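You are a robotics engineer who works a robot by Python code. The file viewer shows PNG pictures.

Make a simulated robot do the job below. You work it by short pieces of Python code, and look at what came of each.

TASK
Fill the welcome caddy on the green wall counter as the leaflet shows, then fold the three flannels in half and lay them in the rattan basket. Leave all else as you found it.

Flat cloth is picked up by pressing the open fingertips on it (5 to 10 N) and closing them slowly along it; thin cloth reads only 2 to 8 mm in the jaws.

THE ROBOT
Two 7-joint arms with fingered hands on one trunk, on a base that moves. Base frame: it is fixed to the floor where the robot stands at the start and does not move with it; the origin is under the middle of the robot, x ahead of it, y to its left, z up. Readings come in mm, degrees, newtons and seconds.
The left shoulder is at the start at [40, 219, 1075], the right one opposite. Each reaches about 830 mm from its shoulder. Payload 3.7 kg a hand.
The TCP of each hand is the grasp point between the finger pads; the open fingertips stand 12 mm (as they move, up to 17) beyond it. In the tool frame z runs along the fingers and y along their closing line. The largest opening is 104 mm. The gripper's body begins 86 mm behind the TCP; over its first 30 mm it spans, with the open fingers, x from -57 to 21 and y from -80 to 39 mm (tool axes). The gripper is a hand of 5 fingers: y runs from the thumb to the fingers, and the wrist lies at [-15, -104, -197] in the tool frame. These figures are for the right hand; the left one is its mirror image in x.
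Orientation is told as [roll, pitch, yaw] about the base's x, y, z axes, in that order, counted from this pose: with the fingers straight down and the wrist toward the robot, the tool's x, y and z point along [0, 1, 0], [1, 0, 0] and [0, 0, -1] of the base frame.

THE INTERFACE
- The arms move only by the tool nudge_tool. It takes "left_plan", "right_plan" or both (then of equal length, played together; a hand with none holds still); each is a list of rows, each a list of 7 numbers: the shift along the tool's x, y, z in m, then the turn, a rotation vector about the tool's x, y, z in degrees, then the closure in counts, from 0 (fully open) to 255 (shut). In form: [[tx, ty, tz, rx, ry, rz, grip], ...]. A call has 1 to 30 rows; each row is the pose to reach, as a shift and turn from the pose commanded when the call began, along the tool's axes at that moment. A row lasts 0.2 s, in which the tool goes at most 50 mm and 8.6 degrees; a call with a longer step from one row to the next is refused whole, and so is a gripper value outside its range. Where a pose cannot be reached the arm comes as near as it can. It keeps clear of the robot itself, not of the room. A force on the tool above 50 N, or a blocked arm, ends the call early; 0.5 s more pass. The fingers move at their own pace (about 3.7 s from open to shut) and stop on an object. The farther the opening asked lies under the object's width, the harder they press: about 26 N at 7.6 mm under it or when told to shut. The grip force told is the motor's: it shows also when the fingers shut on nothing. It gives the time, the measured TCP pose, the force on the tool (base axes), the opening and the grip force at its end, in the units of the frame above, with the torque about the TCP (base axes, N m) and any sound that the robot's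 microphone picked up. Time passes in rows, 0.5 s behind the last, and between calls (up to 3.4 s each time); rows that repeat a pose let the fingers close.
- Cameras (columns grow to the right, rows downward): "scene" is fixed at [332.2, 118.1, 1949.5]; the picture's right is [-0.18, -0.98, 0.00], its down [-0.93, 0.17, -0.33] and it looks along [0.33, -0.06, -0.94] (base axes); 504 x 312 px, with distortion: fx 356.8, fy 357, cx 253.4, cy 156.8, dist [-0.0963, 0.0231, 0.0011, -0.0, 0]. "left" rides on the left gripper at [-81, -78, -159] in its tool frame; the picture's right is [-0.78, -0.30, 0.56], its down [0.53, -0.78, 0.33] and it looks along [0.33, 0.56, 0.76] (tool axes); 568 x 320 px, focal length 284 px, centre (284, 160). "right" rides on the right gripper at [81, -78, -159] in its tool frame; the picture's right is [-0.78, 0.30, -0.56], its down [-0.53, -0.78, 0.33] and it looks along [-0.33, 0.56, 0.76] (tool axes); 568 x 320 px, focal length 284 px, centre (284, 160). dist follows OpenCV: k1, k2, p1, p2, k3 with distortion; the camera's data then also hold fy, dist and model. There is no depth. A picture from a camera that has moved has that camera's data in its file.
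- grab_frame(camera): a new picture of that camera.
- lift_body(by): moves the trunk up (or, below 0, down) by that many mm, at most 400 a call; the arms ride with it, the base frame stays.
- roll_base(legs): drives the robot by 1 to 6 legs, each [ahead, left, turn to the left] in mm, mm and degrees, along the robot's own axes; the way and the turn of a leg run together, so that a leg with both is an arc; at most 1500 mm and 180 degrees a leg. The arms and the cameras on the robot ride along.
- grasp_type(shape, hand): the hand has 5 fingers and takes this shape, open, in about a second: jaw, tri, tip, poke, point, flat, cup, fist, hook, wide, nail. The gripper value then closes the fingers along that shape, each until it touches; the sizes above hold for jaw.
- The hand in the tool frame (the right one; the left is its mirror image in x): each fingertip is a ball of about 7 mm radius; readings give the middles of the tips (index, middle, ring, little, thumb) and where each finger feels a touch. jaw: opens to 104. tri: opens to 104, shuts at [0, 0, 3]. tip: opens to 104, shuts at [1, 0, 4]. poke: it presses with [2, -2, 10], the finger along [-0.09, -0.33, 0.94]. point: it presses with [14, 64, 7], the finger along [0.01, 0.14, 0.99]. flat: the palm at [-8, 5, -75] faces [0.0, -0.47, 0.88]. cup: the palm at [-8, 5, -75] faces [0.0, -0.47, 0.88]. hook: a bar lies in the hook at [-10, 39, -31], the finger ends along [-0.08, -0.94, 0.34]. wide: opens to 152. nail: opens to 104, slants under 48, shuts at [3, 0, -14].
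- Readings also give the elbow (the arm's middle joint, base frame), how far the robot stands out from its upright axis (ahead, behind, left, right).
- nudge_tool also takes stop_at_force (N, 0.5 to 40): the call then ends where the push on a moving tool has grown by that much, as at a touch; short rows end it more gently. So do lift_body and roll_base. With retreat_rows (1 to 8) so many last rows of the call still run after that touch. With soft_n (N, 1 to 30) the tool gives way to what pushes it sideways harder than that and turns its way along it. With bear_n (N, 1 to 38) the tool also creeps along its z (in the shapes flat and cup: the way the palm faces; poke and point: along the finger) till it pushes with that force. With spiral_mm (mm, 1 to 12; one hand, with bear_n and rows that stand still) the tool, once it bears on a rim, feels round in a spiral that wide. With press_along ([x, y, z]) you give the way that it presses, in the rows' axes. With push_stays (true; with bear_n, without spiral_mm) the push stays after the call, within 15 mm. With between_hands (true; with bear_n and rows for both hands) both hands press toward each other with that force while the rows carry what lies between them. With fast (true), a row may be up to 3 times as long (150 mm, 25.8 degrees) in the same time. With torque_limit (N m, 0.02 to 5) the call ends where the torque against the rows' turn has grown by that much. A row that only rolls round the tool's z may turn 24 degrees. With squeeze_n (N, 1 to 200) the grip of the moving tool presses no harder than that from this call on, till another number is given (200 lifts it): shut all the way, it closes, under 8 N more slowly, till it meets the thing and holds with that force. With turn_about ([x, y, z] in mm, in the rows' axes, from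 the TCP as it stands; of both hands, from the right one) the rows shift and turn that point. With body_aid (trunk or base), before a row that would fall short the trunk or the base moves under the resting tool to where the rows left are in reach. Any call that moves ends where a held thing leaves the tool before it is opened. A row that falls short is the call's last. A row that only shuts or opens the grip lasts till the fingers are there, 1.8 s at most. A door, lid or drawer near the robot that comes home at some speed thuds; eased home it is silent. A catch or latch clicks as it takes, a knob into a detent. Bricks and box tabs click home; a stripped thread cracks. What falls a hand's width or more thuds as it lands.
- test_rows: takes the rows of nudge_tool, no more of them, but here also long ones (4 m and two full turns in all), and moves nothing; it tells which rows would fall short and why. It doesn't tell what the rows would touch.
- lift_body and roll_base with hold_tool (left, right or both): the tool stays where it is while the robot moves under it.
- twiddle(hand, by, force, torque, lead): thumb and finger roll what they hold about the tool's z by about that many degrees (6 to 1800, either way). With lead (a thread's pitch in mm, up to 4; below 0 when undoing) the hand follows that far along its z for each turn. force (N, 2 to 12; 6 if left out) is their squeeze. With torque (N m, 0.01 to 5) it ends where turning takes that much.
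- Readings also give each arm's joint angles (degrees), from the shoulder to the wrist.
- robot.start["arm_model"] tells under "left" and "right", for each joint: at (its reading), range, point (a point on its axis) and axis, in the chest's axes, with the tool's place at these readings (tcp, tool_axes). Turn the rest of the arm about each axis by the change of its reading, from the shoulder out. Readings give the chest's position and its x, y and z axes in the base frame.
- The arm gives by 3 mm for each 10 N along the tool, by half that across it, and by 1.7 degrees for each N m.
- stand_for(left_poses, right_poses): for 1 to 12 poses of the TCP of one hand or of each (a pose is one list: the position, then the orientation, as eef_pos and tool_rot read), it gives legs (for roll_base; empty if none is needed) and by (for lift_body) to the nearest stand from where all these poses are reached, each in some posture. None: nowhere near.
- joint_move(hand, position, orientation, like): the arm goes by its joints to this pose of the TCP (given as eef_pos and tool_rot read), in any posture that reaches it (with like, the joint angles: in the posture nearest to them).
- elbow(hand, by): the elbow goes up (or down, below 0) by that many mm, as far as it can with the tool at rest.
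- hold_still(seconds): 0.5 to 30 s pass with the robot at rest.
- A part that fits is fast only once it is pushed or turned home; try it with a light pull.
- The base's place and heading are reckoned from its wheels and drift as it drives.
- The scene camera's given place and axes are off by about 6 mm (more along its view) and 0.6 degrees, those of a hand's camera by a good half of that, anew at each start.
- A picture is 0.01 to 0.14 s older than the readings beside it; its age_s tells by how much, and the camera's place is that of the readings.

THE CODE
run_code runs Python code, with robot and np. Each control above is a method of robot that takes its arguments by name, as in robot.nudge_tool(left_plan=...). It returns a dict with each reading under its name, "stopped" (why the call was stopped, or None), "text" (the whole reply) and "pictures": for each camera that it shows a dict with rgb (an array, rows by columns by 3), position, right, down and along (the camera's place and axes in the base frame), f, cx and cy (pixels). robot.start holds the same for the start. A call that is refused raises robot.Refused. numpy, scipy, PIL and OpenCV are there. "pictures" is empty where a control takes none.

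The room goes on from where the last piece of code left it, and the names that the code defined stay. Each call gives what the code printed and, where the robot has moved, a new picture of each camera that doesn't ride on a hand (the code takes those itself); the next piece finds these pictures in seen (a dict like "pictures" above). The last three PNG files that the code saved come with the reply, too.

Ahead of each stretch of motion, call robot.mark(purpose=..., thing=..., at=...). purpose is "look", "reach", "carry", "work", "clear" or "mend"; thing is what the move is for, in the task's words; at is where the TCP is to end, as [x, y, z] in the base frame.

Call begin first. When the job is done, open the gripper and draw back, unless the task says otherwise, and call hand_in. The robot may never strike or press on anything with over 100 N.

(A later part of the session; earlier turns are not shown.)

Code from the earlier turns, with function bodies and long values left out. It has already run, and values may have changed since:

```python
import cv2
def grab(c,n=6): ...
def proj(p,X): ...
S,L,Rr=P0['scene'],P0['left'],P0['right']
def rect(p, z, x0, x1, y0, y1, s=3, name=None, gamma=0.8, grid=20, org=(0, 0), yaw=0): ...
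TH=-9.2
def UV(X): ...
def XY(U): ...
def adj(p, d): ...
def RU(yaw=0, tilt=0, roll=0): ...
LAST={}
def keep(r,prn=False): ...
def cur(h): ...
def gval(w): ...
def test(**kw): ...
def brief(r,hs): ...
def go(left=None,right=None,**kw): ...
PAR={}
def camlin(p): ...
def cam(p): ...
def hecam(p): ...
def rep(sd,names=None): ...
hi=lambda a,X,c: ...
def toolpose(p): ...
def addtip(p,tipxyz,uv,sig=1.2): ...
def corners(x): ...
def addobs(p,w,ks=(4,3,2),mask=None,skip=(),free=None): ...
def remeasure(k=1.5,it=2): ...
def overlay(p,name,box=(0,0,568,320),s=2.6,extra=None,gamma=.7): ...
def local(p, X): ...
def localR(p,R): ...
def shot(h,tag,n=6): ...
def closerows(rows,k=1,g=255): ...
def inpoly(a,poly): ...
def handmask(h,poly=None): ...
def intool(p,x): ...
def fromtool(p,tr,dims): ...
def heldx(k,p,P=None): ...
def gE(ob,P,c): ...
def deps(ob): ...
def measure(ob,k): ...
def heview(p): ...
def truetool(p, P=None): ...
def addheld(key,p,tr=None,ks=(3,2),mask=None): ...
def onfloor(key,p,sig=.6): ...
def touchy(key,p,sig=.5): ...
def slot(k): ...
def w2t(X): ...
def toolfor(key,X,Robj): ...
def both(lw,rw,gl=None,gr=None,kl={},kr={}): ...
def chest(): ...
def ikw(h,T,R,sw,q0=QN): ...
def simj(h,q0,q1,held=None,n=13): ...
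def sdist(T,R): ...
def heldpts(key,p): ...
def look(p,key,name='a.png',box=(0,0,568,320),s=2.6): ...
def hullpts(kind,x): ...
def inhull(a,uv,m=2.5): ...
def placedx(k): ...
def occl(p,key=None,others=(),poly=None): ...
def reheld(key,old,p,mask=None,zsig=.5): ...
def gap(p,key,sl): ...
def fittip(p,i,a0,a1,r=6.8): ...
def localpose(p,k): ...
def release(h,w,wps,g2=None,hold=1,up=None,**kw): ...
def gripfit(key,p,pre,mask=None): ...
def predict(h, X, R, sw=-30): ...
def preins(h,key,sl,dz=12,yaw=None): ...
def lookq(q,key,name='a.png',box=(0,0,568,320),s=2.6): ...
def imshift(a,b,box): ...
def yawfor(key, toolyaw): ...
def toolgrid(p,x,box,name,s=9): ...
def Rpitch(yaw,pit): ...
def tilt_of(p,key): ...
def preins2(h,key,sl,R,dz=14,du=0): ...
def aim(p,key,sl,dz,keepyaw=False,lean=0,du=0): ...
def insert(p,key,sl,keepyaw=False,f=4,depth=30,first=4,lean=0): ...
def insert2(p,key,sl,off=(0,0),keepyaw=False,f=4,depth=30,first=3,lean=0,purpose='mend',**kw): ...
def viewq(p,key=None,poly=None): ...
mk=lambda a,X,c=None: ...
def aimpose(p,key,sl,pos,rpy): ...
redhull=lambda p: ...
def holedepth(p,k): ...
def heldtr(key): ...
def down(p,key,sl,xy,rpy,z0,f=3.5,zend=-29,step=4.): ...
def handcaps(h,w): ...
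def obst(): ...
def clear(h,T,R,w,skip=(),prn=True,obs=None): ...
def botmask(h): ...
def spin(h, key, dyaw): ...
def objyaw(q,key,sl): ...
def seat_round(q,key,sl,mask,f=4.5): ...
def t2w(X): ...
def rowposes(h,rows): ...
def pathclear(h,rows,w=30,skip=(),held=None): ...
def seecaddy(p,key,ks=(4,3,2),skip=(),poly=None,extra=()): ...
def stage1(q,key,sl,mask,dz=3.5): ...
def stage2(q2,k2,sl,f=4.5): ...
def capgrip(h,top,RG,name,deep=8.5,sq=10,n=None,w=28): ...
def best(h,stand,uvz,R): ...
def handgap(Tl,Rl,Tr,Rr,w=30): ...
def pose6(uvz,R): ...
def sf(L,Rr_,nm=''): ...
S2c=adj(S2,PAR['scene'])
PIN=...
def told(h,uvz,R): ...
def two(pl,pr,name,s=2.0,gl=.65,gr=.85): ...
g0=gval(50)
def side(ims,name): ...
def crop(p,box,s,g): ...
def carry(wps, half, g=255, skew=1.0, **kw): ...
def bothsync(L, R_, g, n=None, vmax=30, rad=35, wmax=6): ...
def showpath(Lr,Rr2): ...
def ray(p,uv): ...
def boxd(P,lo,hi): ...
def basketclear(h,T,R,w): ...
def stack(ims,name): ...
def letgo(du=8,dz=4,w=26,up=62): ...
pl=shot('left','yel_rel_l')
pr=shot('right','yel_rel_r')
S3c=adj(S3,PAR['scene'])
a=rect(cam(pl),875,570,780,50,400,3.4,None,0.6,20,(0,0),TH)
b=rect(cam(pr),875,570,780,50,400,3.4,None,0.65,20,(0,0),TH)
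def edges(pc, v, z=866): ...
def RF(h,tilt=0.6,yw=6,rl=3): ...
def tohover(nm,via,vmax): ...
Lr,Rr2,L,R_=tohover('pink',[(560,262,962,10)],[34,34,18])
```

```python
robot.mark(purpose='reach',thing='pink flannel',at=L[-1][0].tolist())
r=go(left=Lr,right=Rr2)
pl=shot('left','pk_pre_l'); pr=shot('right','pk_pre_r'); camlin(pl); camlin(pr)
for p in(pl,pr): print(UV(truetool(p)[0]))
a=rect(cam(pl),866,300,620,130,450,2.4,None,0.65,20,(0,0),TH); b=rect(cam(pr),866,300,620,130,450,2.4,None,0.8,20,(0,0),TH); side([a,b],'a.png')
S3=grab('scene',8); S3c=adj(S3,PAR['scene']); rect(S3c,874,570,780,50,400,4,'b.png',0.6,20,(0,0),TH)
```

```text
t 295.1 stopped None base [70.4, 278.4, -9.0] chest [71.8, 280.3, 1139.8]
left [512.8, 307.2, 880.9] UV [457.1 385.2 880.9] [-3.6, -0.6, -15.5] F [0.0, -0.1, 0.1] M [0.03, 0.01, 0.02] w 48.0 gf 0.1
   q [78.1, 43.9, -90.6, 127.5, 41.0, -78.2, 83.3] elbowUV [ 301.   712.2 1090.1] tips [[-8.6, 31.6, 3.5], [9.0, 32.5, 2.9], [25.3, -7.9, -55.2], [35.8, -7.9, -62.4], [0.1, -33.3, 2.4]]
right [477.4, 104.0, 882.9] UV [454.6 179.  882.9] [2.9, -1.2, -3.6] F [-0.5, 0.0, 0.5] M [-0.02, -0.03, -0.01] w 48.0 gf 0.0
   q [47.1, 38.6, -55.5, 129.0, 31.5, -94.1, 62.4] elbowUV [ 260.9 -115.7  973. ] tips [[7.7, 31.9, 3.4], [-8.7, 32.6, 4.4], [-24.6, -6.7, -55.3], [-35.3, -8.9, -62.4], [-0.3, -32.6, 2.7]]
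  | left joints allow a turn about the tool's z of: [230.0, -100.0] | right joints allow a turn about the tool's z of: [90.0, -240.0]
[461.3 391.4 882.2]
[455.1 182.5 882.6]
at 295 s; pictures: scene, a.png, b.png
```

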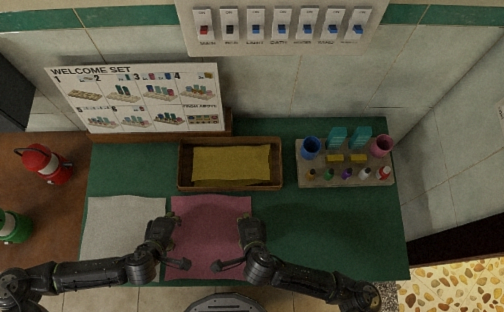

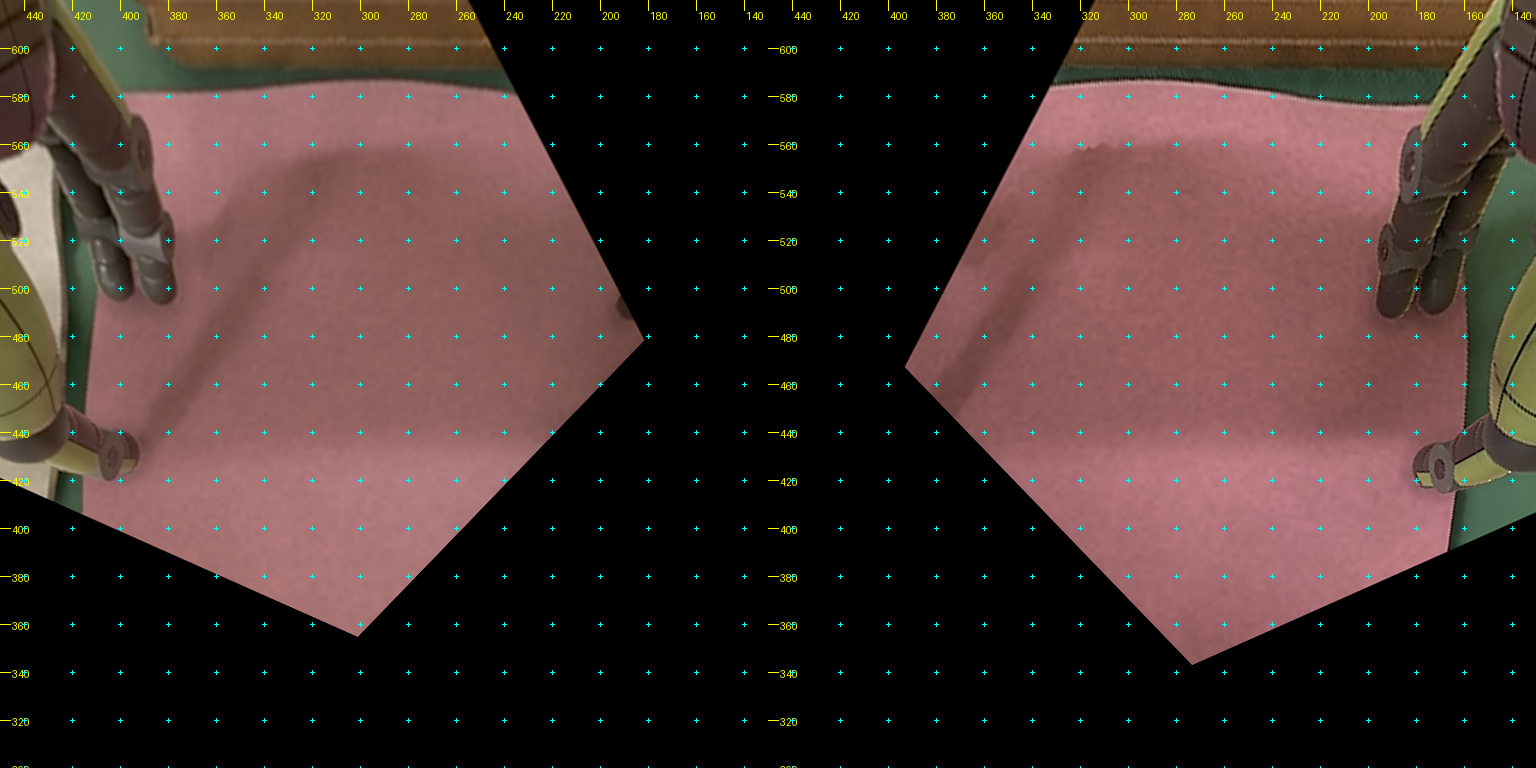

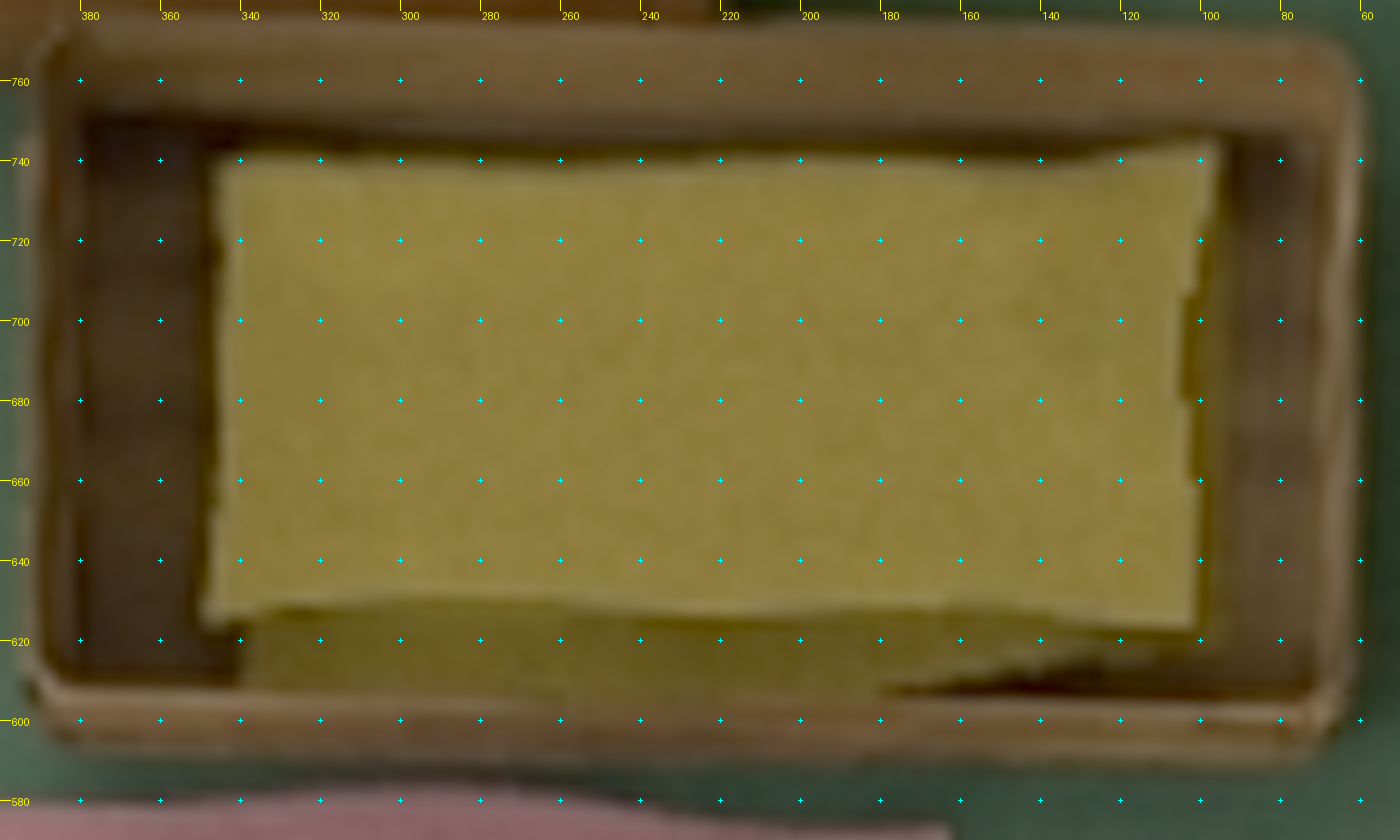

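```python
def press(nm,dz=5):
    T0,_=cur('left'); robot.mark(purpose='work',thing='fold the %s flannel in half'%nm,at=(T0-[0,0,7]).tolist())
    M0={h:np.array(LAST[h+'_ft_torque']) for h in('left','right')}; F0={h:np.array(LAST[h+'_contact_force']) for h in('left','right')}
    rows=[[0,0,dz*.7/1000,0,0,0,g0]]+[[0,0,dz/1000,0,0,0,g0]]*3
    r=go(left=rows,right=rows,bear_n=7,squeeze_n=20); out={}
    for h in('left','right'):
        M=UV(np.array(r[h+'_ft_torque'])-M0[h]); F=UV(np.array(r[h+'_contact_force'])-F0[h]); out[h]=(-(M[1]+.011*F[0])/F[2]*1000,F[2]); print(h,'load centre along u, force',np.round(out[h],1))
    return out
ld=press('pink')
```

```text
t 296.4 stopped None base [70.4, 278.4, -9.0] chest [70.2, 280.7, 1139.8]
left [513.7, 307.0, 873.1] UV [458.  385.2 873.1] [-3.6, -0.8, -15.5] F [0.0, 0.7, 8.3] M [0.07, 0.07, 0.01] w 50.2 gf 0.0
   q [76.9, 43.8, -91.0, 126.7, 39.5, -77.4, 83.3] elbowUV [ 301.1  712.4 1084.9] tips [[-8.6, 31.6, 3.5], [8.8, 32.3, 3.3], [25.3, -7.9, -55.2], [35.8, -7.9, -62.4], [0.5, -34.0, 3.3]]
right [477.5, 104.2, 875.5] UV [454.7 179.2 875.5] [2.9, -1.1, -3.6] F [-0.3, 0.0, 7.8] M [-0.05, 0.14, -0.02] w 49.6 gf 0.2
   q [46.1, 38.7, -55.9, 128.3, 30.5, -92.8, 62.2] elbowUV [ 257.8 -116.2  970. ] tips [[7.7, 31.9, 3.4], [-8.7, 32.6, 4.4], [-24.6, -6.7, -55.3], [-35.3, -8.9, -62.4], [-0.3, -32.6, 2.7]]
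  | left joints allow a turn about the tool's z of: [230.0, -100.0] | right joints allow a turn about the tool's z of: [30.0, -230.0]
left load centre along u, force [-7.8  8.2]
right load centre along u, force [-22.6   7.3]
at 296 s; pictures: scene
```

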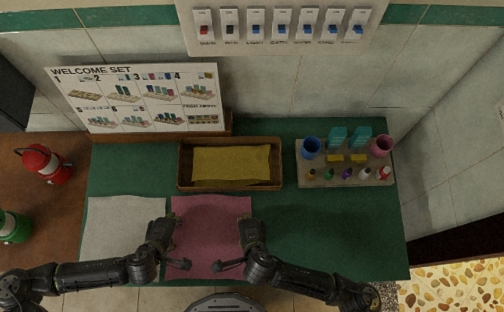

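```python
def pinch(ld):
    gs=[g0]+[gval(w) for w in(46,42,38,34,30,26,22,18,14,9)]+[255]*2; R2={}
    for h in('left','right'):
        a=float(np.clip(-ld[h][0]*.05,-1.3,1.3)); R2[h]=[[0,0,0,round(a,2),0,0,g] for g in gs]
    return go(left=R2['left'],right=R2['right'],bear_n=7,squeeze_n=20)
r=pinch(ld)
pl=shot('left','pk_pin_l'); pr=shot('right','pk_pin_r'); two(pl,pr,'a.png'); camlin(pl); camlin(pr)
for p in(pl,pr): print(UV(truetool(p)[0]))
S3=grab('scene',6); S3c=adj(S3,PAR['scene']); rect(S3c,866,300,620,130,450,3,'b.png',0.65,20,(0,0),TH)
```

```text
t 302.1 stopped None base [70.5, 278.4, -9.0] chest [71.5, 280.0, 1139.9]
left [515.0, 305.4, 871.6] UV [459.5 383.8 871.6] [-3.8, -0.8, -15.4] F [2.8, -2.8, 7.7] M [-0.01, -0.08, 0.03] w 14.1 gf 19.9
   q [76.5, 43.7, -90.8, 126.6, 39.2, -77.2, 83.3] elbowUV [ 301.4  711.2 1082.9] tips [[-8.8, 12.9, 3.5], [9.2, 13.0, 1.8], [25.1, -5.2, -66.2], [36.7, -4.9, -70.9], [-1.0, -4.9, -0.5]]
right [479.5, 105.2, 874.2] UV [456.5 180.5 874.2] [3.1, -0.3, -3.4] F [3.6, 1.4, 5.5] M [0.03, -0.1, 0.05] w 13.4 gf 19.8
   q [46.3, 38.3, -55.7, 127.6, 31.4, -92.9, 61.8] elbowUV [ 259.6 -114.9  970. ] tips [[8.2, 14.6, 2.7], [-9.6, 12.6, 2.7], [-24.2, -5.5, -65.4], [-37.1, -5.3, -69.7], [0.8, -7.3, 0.7]]
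  | left joints allow a turn about the tool's z of: [230.0, -100.0] | right joints allow a turn about the tool's z of: [30.0, -230.0]
[463.9 390.1 873. ]
[456.9 184.  873.5]
at 302 s; pictures: scene, a.png, b.png
```

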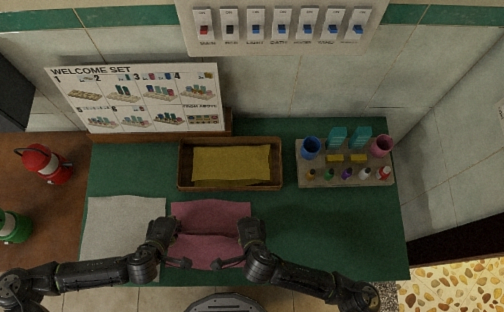

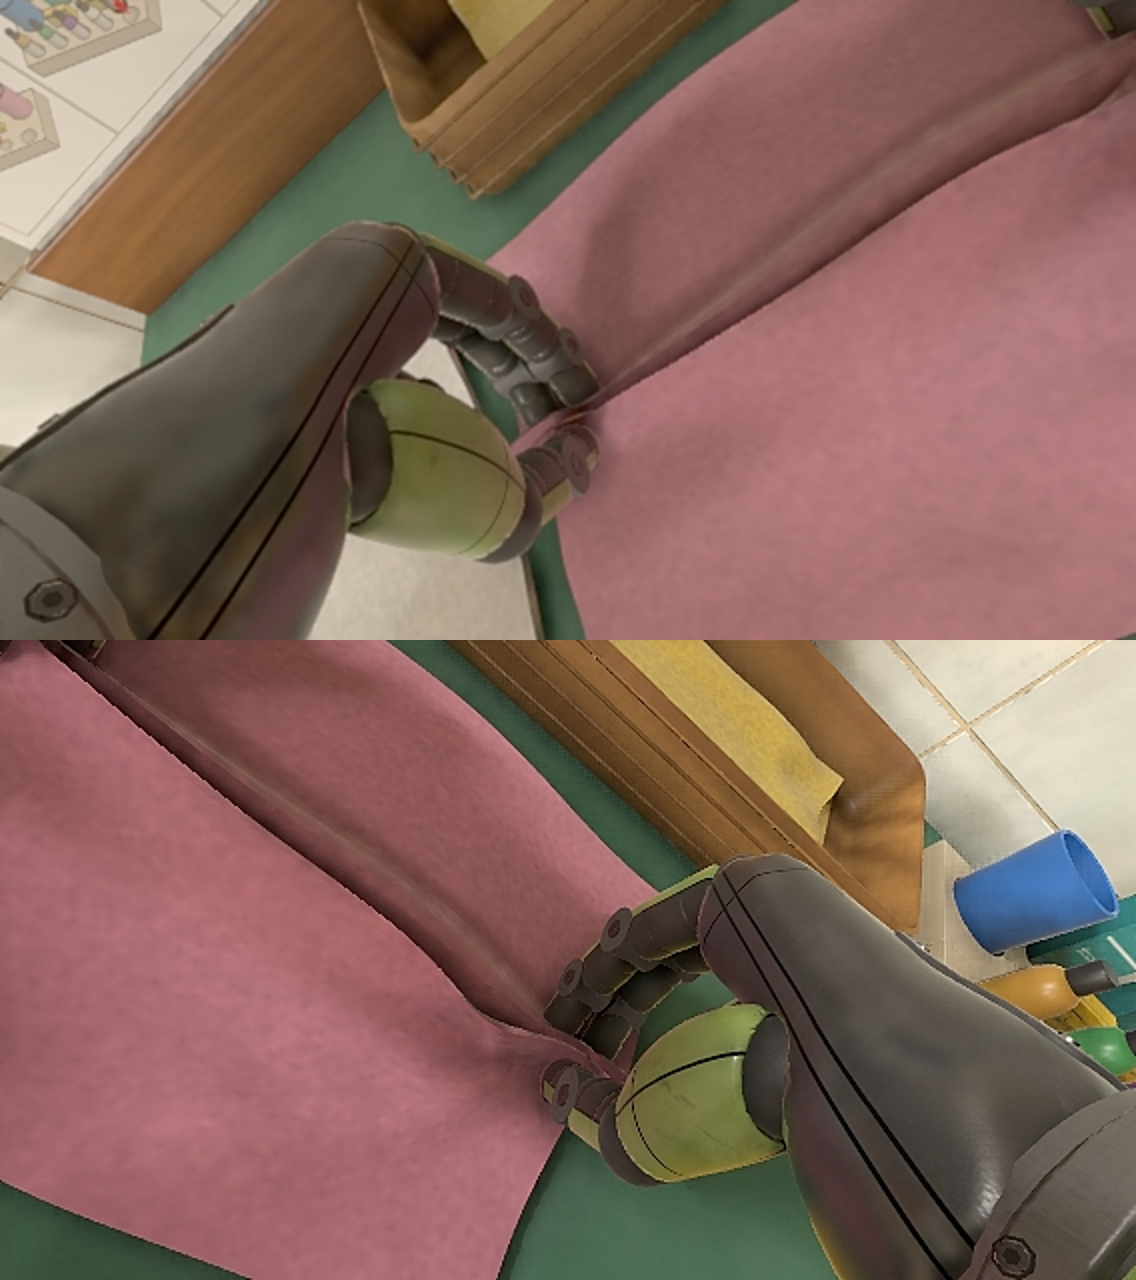

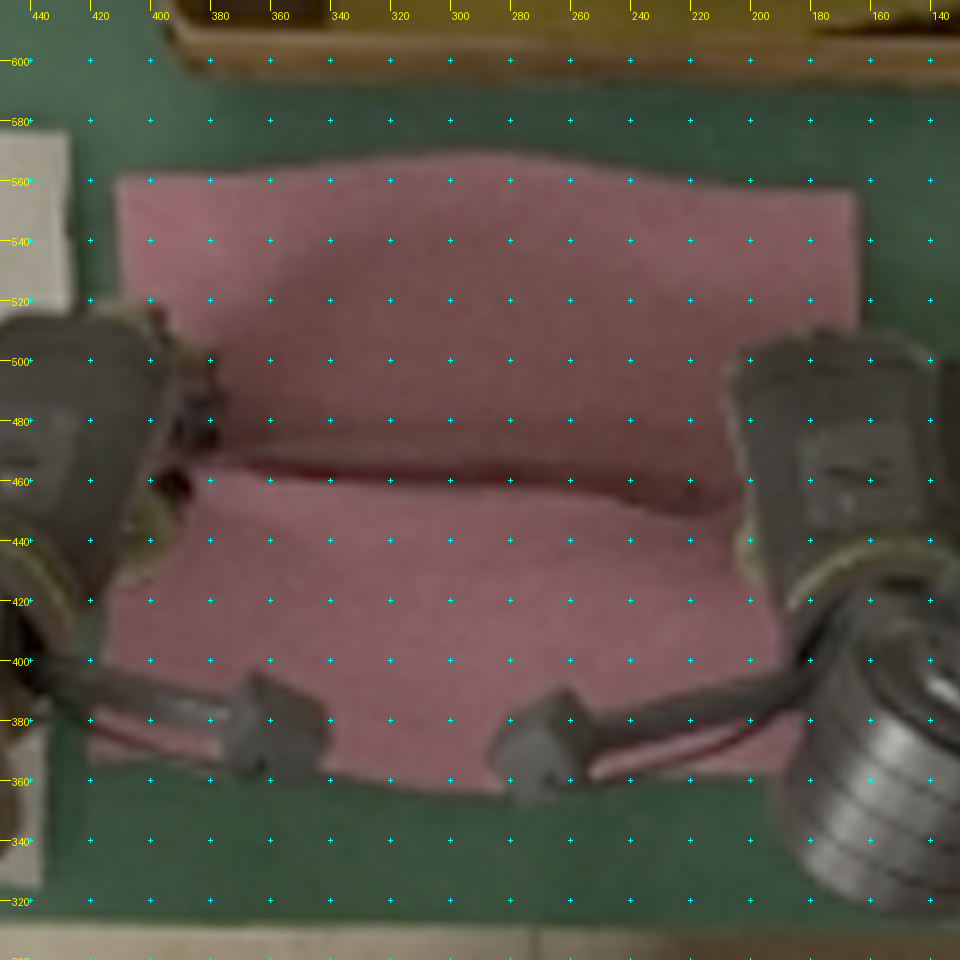

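```python
side([crop(pl,(235,140,365,265),6,.55),crop(pr,(205,140,335,265),6,.7)],'a.png')
a=rect(cam(pl),872,400,520,160,420,5,None,0.65,20,(0,0),TH); b=rect(cam(pr),872,400,520,160,420,5,None,0.8,20,(0,0),TH); stack([a,b],'b.png')
```

```text
at 302 s; pictures: a.png, b.png
```

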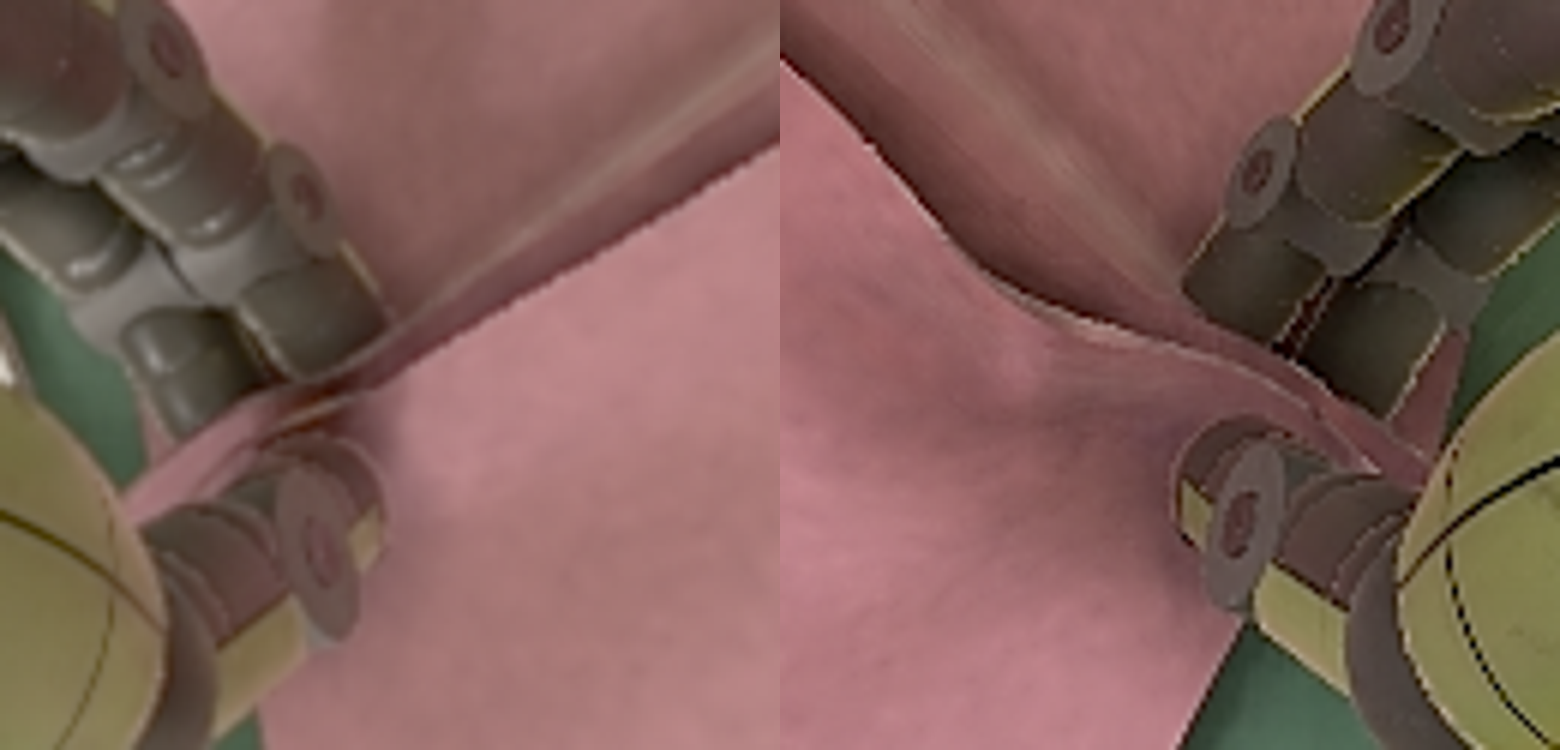

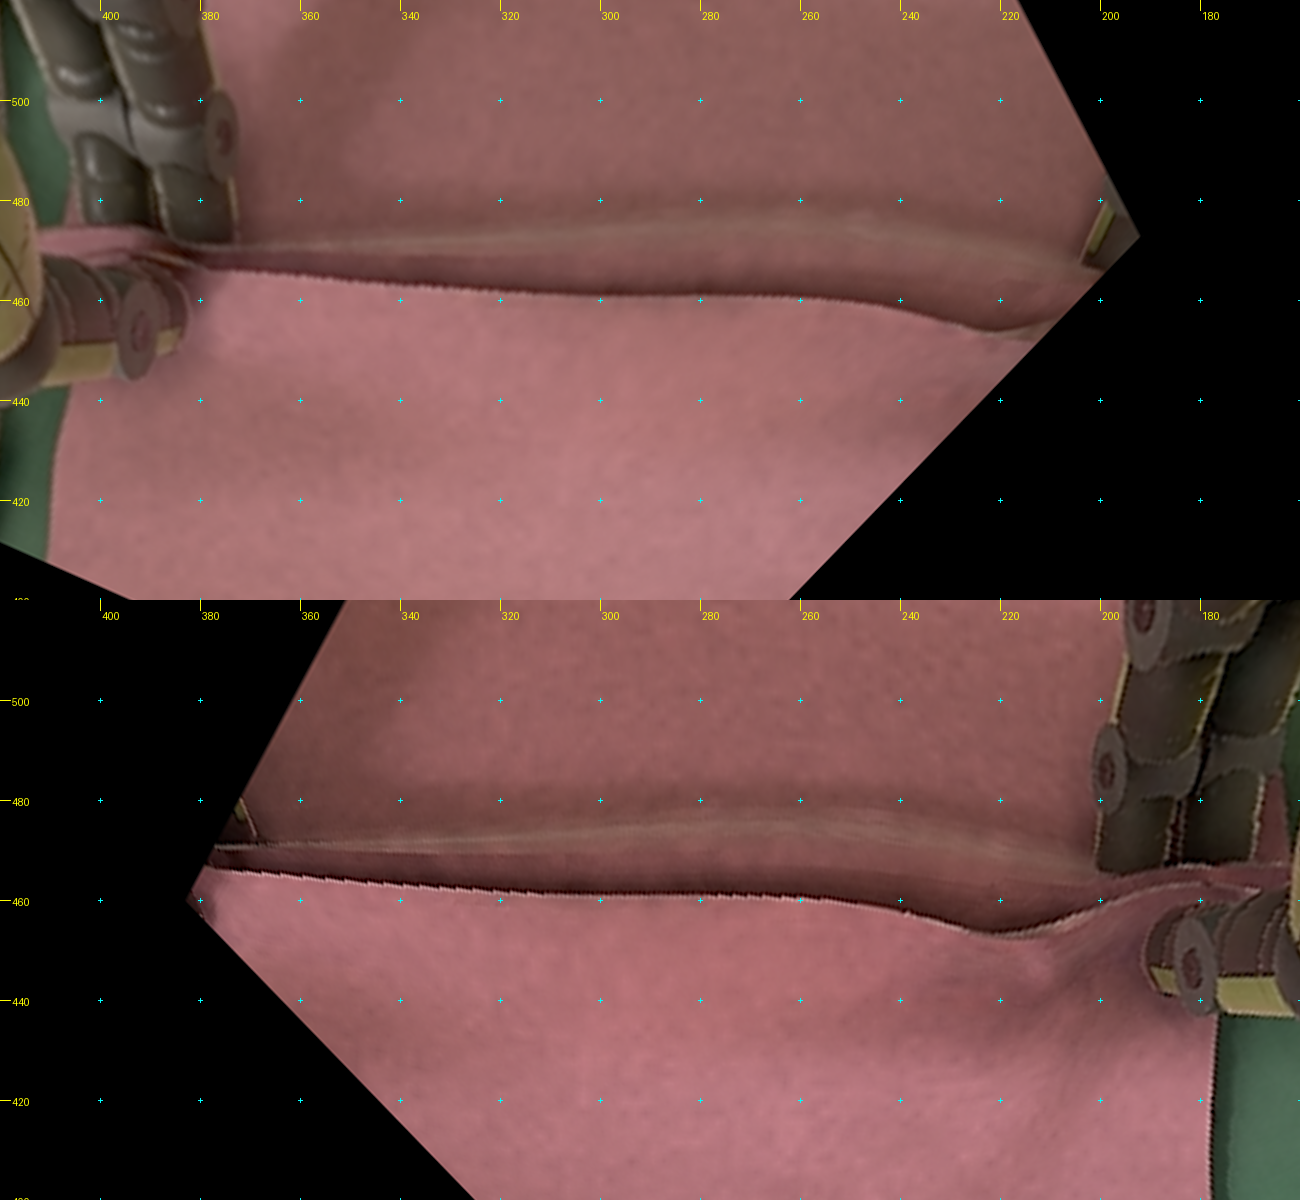

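```python
T0,_=cur('left'); robot.mark(purpose='mend',thing='smooth the double pleat out of the pink flannel',at=T0.tolist())
rows=[[0,0,0,0,0,0,gval(w)] for w in(18,23,28,32)]
r=go(left=rows,right=rows,bear_n=6,squeeze_n=20)
pl=shot('left','pk_op_l'); pr=shot('right','pk_op_r'); two(pl,pr,'a.png'); camlin(pl); camlin(pr)
S3=grab('scene',6); S3c=adj(S3,PAR['scene']); rect(S3c,866,300,620,130,450,3,'b.png',0.65,20,(0,0),TH)
```

```text
t 306.2 stopped None base [70.4, 278.4, -9.0] chest [70.1, 280.4, 1140.0]
left [514.5, 305.8, 872.9] UV [459.  384.1 872.9] [-3.7, -0.6, -15.4] F [2.2, -0.7, 9.7] M [0.06, 0.03, 0.04] w 34.2 gf 0.2
   q [76.6, 43.6, -90.6, 126.3, 39.7, -77.3, 82.9] elbowUV [ 301.4  711.1 1083.9] tips [[-9.1, 25.7, 3.8], [8.8, 23.4, 3.8], [24.7, -7.2, -56.7], [37.0, -8.3, -62.0], [0.2, -23.5, 2.9]]
right [476.7, 105.1, 874.3] UV [453.8 180.  874.3] [3.0, 0.0, -3.5] F [-1.7, 0.1, 8.6] M [-0.01, -0.03, -0.01] w 34.6 gf 0.1
   q [46.3, 38.2, -55.7, 127.6, 31.7, -93.2, 61.8] elbowUV [ 259.6 -114.8  968.9] tips [[8.8, 23.7, 4.0], [-8.8, 23.6, 3.2], [-24.9, -6.9, -55.4], [-35.6, -9.7, -61.5], [-0.5, -24.1, 3.1]]
  | left joints allow a turn about the tool's z of: [230.0, -100.0] | right joints allow a turn about the tool's z of: [30.0, -230.0]
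at 306 s; pictures: scene, a.png, b.png
```

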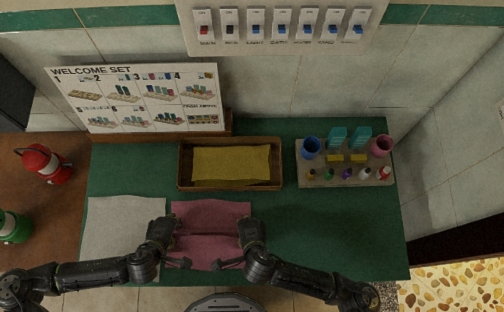

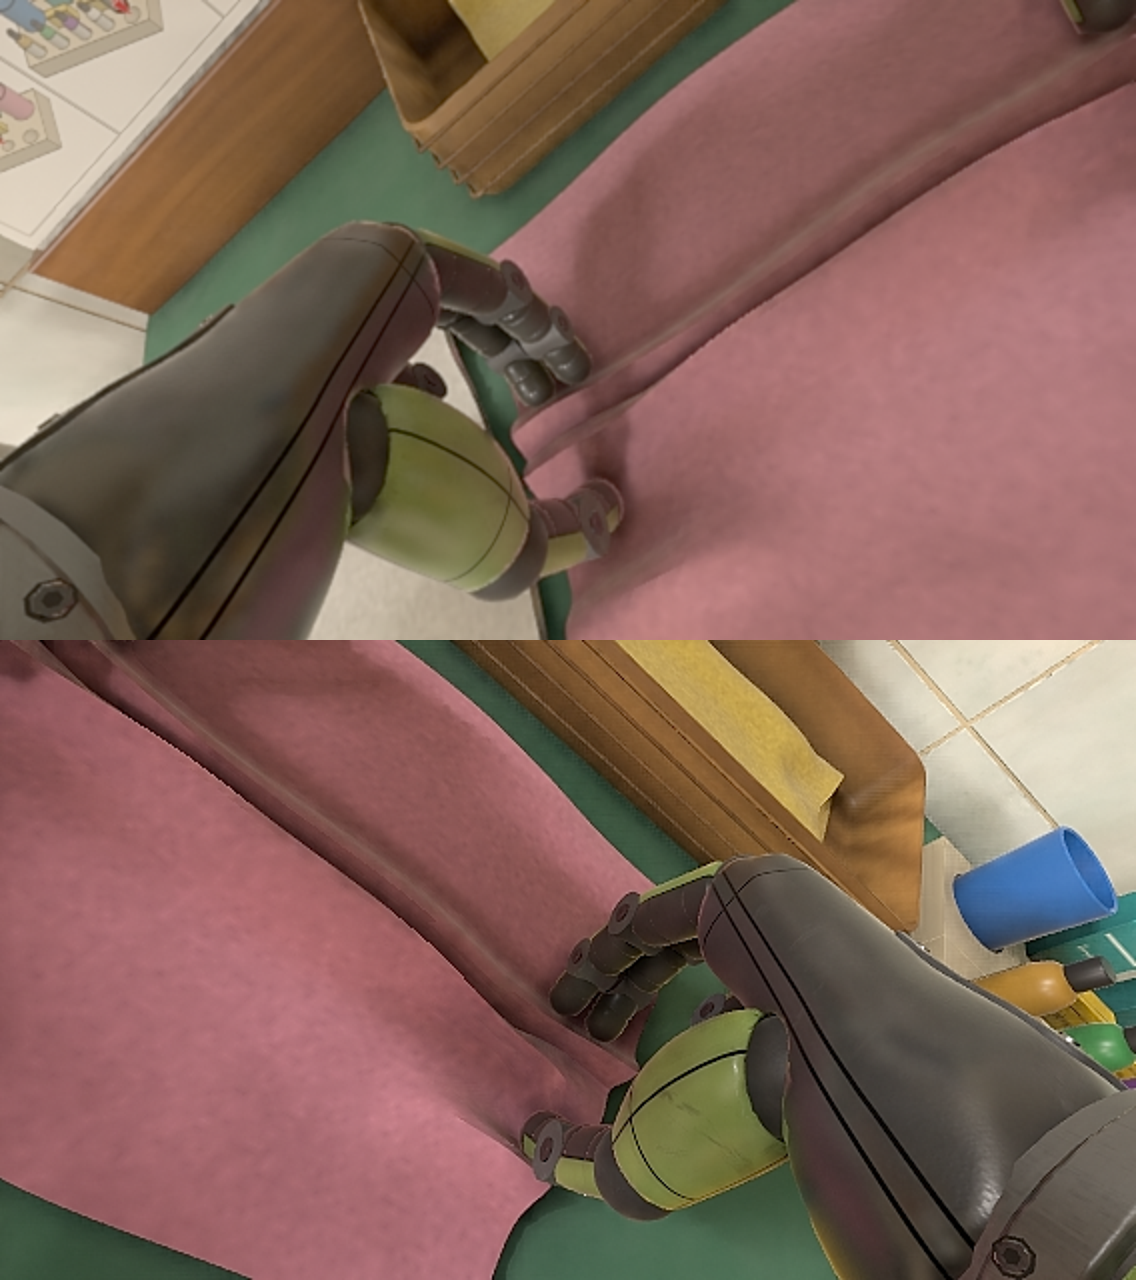

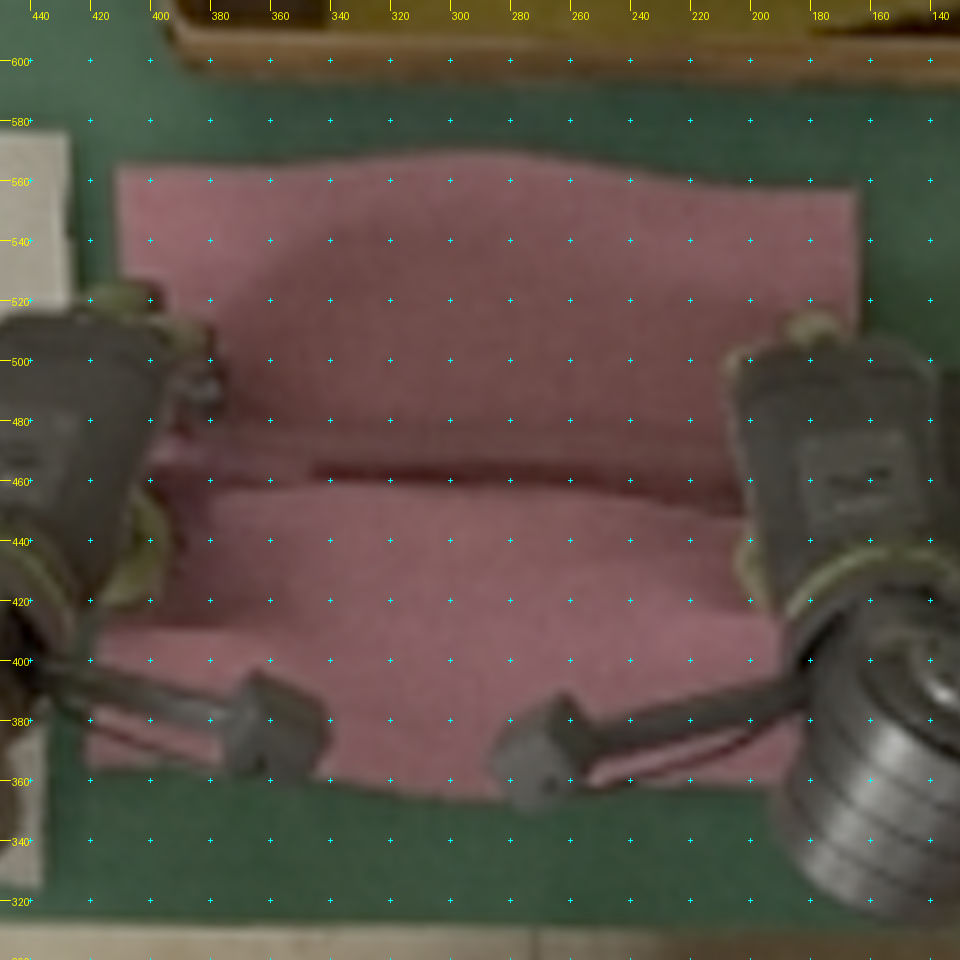

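```python
side([crop(pl,(235,160,365,320),6,.55),crop(pr,(205,160,335,320),6,.7)],'a.png')
a=rect(cam(pl),870,380,520,160,430,4.6,None,0.65,20,(0,0),TH); b=rect(cam(pr),870,380,520,160,430,4.6,None,0.8,20,(0,0),TH); stack([a,b],'b.png')
```

```text
at 306 s; pictures: a.png, b.png
```

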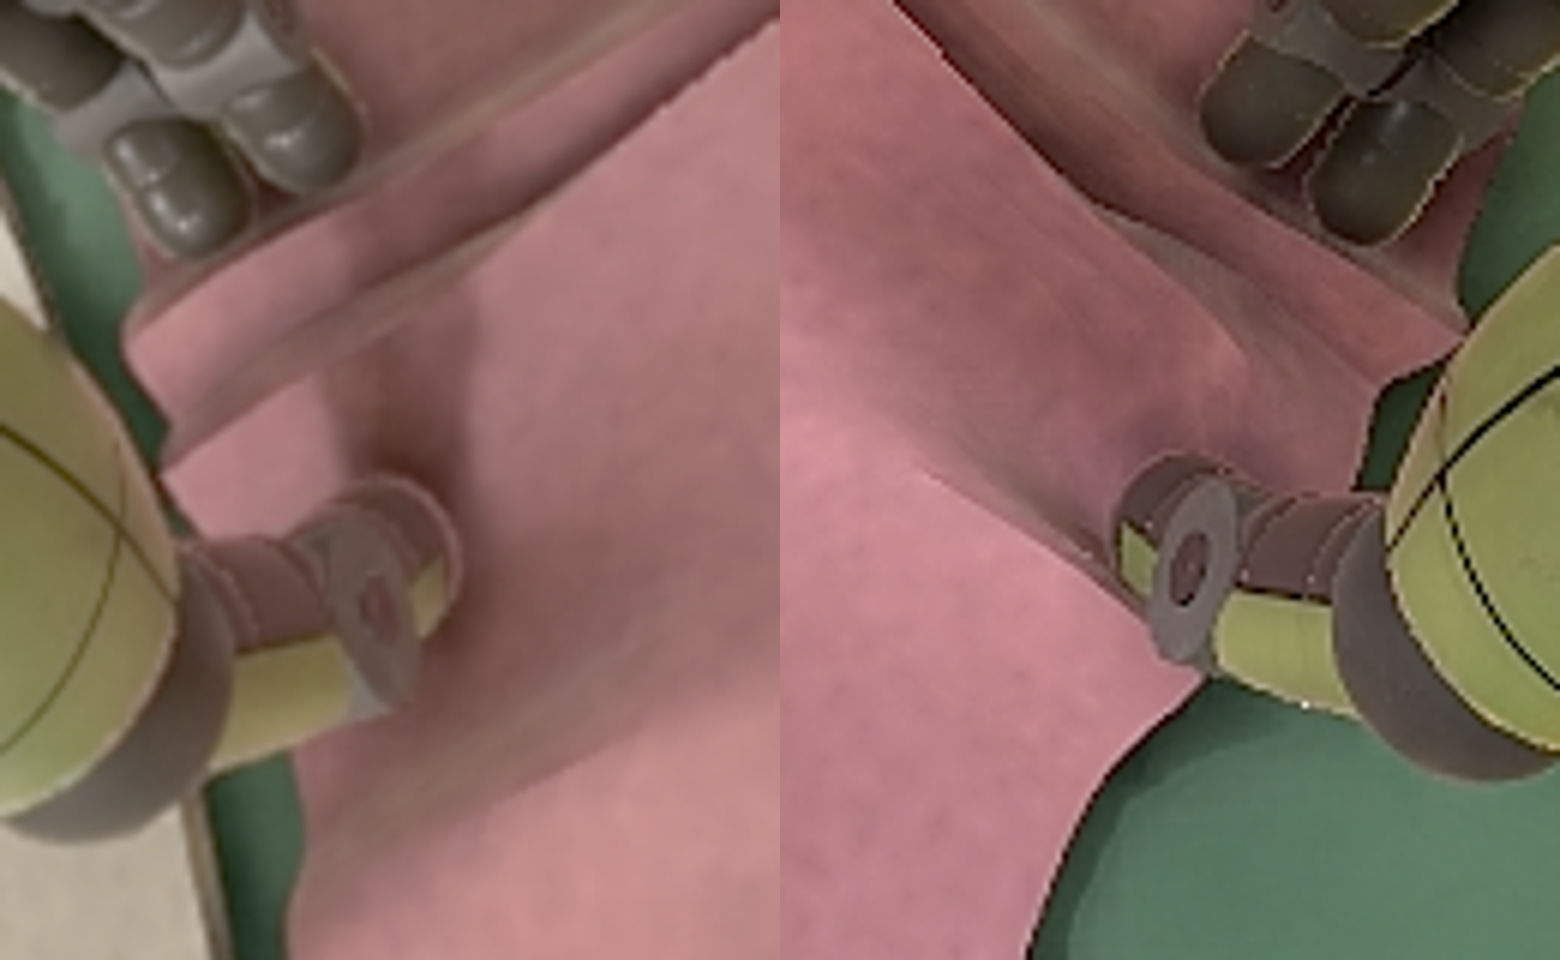

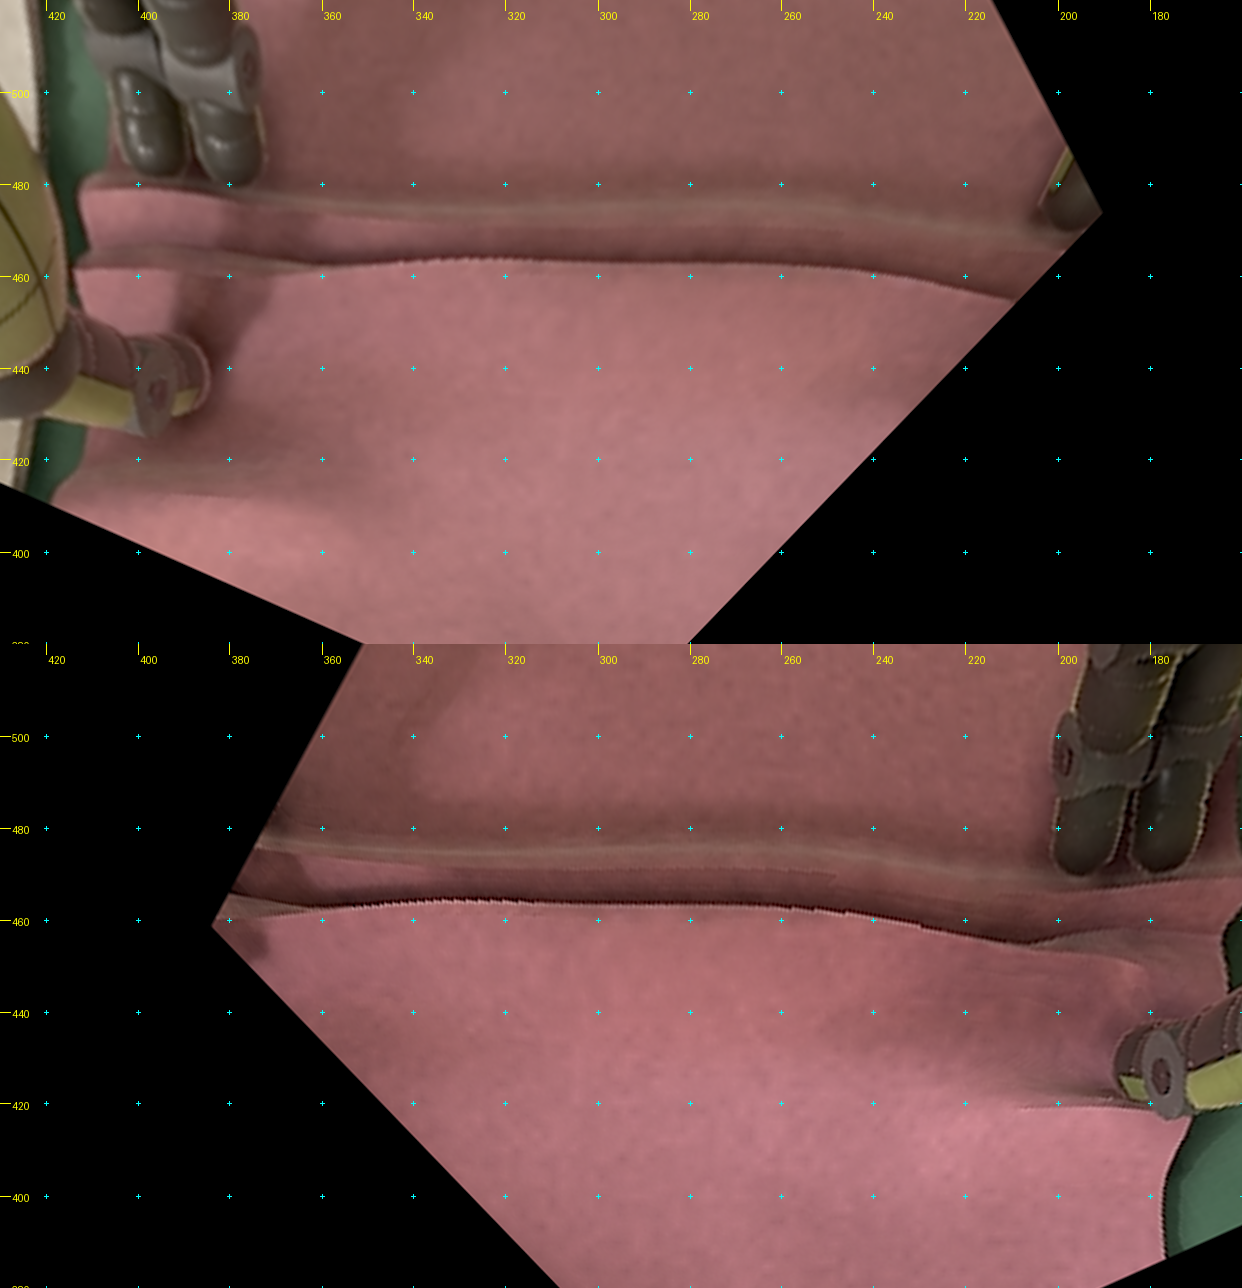

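```python
for p in(pl,pr): print(UV(truetool(p)[0]))
for cz in(1140,1200):
  for u in(370,345):
    for t,yw_ in((0,6),(-8,6),(0,15)):
        print(cz,u,t,yw_,best('left',(23,289,0,cz),[u+5,397,875],RF('left',t,yw_)),best('right',(23,289,0,cz),[u,191,875],RF('right',t,yw_)))
def mk(u0,u1,t):
    L=[told('left',[463,390,898],RF('left')),told('left',[u0+6,396,896],RF('left',t)),told('left',[u0+6,396,876],RF('left',t)),told('left',[u1+6,396,875],RF('left',t))]
    R_=[told('right',[455,184,898],RF('right')),told('right',[u0,190,896],RF('right',t)),told('right',[u0,190,876],RF('right',t)),told('right',[u1,190,875],RF('right',t))]
    return bothsync(L,R_,gval(20),vmax=20,rad=10)
for a in((410,358,0),(395,343,0),(395,343,-6)):
    Lr,Rr2=mk(*a); print(a); t_=robot.test_rows(left_plan=Lr,right_plan=Rr2); print(len(Lr),t_['text'].split('left fingertips')[0][:700])
```

```text
[463.3 390.5 874.1]
[454.3 183.6 874. ]
1140 370 0 6 (-60, 2, [19, 22, -35, 142, 12, -111, 42]) (-60, 1, [20, 21, -37, 143, 11, -112, 43])
1140 370 -8 6 (-40, 6, [37, 34, -47, 138, 34, -108, 62]) (-40, 6, [37, 33, -49, 138, 34, -109, 63])
1140 370 0 15 (-60, 2, [17, 23, -30, 142, 19, -106, 33]) (-60, 1, [18, 23, -32, 143, 18, -107, 35])
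1140 345 0 6 None None
1140 345 -8 6 (-40, 1, [35, 35, -49, 143, 33, -110, 65]) (-40, 1, [36, 34, -51, 143, 32, -111, 66])
1140 345 0 15 None None
1200 370 0 6 (-60, 7, [9, 25, -37, 137, 6, -97, 41]) (-60, 6, [10, 25, -39, 138, 5, -97, 43])
1200 370 -8 6 (-60, 10, [14, 23, -34, 134, 15, -104, 41]) (-60, 10, [14, 23, -36, 134, 14, -104, 42])
1200 370 0 15 (-60, 7, [7, 26, -32, 137, 12, -92, 31]) (-60, 6, [8, 26, -34, 138, 11, -93, 33])
1200 345 0 6 (-60, 2, [7, 27, -39, 142, 3, -98, 43]) (-60, 2, [7, 26, -41, 142, 2, -98, 45])
1200 345 -8 6 (-60, 6, [12, 24, -36, 138, 13, -105, 43]) (-60, 5, [12, 24, -38, 139, 12, -106, 45])
1200 345 0 15 (-60, 2, [4, 27, -34, 142, 10, -93, 33]) (-60, 2, [5, 27, -36, 142, 9, -93, 35])
(410, 358, 0)
9 left hand would fall short: row 9 (row 9: joint 4 at its end (1 is at the shoulder); short by 8.0 mm and 0.0 degrees; the last pose is in reach with the trunk moved by 50.0 mm; with body_aid the robot looks for a place from which the rows are in reach)
right hand would fall short: row 9 (row 9: joint 4 at its end (1 is at the shoulder); short by 9.0 mm and 0.0 degrees; the last pose is in reach with the trunk moved by 50.0 mm; with body_aid the robot looks for a place from which the rows are in reach)

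(395, 343, 0)
10 left hand would fall short: row 9, 10 (row 9: joint 4 at its end (1 is at the shoulder); short by 16.0 mm and 0.0 degrees; the last pose is in reach with the trunk moved by 50.0 mm; with body_aid the robot looks for a place from which the rows are in reach)
right hand would fall short: row 9, 10 (row 9: joint 4 at its end (1 is at the shoulder); short by 16.0 mm and 0.0 degrees; the last pose is in reach with the trunk moved by 50.0 mm; with body_aid the robot looks for a place from which the rows are in reach)

(395, 343, -6)
10 left hand would fall short: row 10 (row 10: joint 4 at its end (1 is at the shoulder); short by 5.0 mm and 0.0 degrees; the last pose is in reach with the trunk moved by 50.0 mm; with body_aid the robot looks for a place from which the rows are in reach)
right hand would fall short: row 10 (row 10: joint 4 at its end (1 is at the shoulder); short by 6.0 mm and 0.0 degrees; the last pose is in reach with the trunk moved by 50.0 mm; with body_aid the robot looks for a place from which the rows are in reach)
at 306 s; pictures: scene
```

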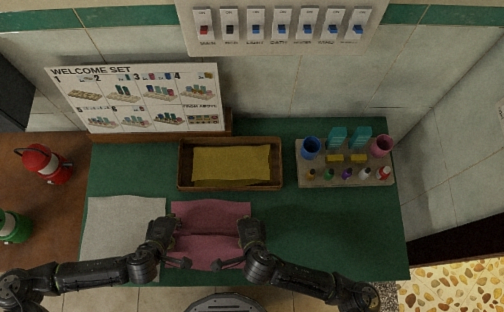

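```python
robot.mark(purpose='mend',thing='smooth the double pleat out of the pink flannel',at=XY([390,397,879]).tolist())
r=keep(robot.lift_body(by=60)); brief(r,['left','right'])
L=[told('left',[400,396,905],RF('left',0)),told('left',[392,396,880],RF('left',0))]; R_=[told('right',[394,190,905],RF('right',0)),told('right',[386,190,880],RF('right',0))]
Lr,Rr2=bothsync(L,R_,gval(16),vmax=[26,18],rad=20); showpath(Lr,Rr2)
Lx,Rx=bothsync(L+[told('left',[338,396,874],RF('left',0))],R_+[told('right',[332,190,874],RF('right',0))],gval(16),vmax=[26,18,15],rad=5); t_=test(left=Lx,right=Rx)
S3=grab('scene',6); S3c=adj(S3,PAR['scene']); rect(S3c,866,300,620,130,450,3,'b.png',0.65,20,(0,0),TH)
```

```text
t 307.5 stopped the held thing left the tool; the commanded pose is now the measured one base [70.5, 278.4, -9.0] chest [72.1, 280.2, 1163.1]
left [512.8, 306.6, 894.4] UV [457.2 384.6 894.4] [-3.7, -0.2, -15.5] F [0.1, -0.2, -0.4] M [0.01, -0.03, 0.03] w 31.7 gf 0.1
   q [76.6, 43.7, -90.7, 126.8, 39.8, -77.6, 83.1] elbowUV [ 301.2  712.4 1106.9] tips [[-9.4, 23.2, 3.5], [9.3, 23.0, 4.4], [23.9, -7.7, -57.2], [35.9, -8.5, -63.0], [-0.8, -24.1, 2.9]]
right [477.9, 104.8, 896.9] UV [455.  179.9 896.9] [2.9, 0.2, -3.5] F [0.0, -0.1, 0.9] M [-0.02, 0.05, 0.0] w 31.4 gf 0.0
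   q [46.3, 38.2, -55.5, 127.7, 31.8, -93.5, 61.7] elbowUV [ 259.6 -115.   992.9] tips [[8.9, 22.6, 3.6], [-8.6, 22.6, 4.6], [-24.8, -7.1, -54.8], [-36.0, -7.6, -61.7], [-0.5, -24.1, 3.1]]
  | stopped: the held thing left the tool; the commanded pose is now the measured one
[447.0, 283.0, 897.0] 204.6 20 | [430.0, 285.0, 900.0] 204.2 19 | [407.0, 287.0, 903.0] 203.6 18 | [393.0, 289.0, 897.0] 203.3 18 | [389.0, 289.0, 886.0] 203.3 18 | [387.0, 289.0, 880.0] 203.3 18 | 
left hand would fall short: row 8, 9, 10 (row 8: joint 4 at its end (1 is at the shoulder); short by 10.0 mm and 0.0 degrees; the last pose is in reach with the trunk moved by 50.0 mm; with body_aid the robot looks for a place from which the rows are in reach)
right hand would fall short: row 8, 9, 10 (row 8: joint 4 at its end (1 is at the shoulder); short by 13.0 mm and 0.0 degrees; the last pose is in reach with the trunk moved by 50.0 mm; with body_aid the robot looks for a place from which the rows are in reach)
left fingertips at the last pose, as now bent (base frame): [[412.0, 316.0, 869.0], [416.0, 334.0, 868.0], [391.0, 360.0, 928.0], [394.0, 372.0, 934.0], [369.0, 337.0, 870.0]]
right fingertips at the last pose, as now bent (base frame): [[381.0, 139.0, 870.0], [380.0, 121.0, 869.0], [348.0, 104.0, 927.0], [347.0, 93.0, 934.0], [333.0, 133.0, 871.0]]
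at 307 s; pictures: scene, b.png
```

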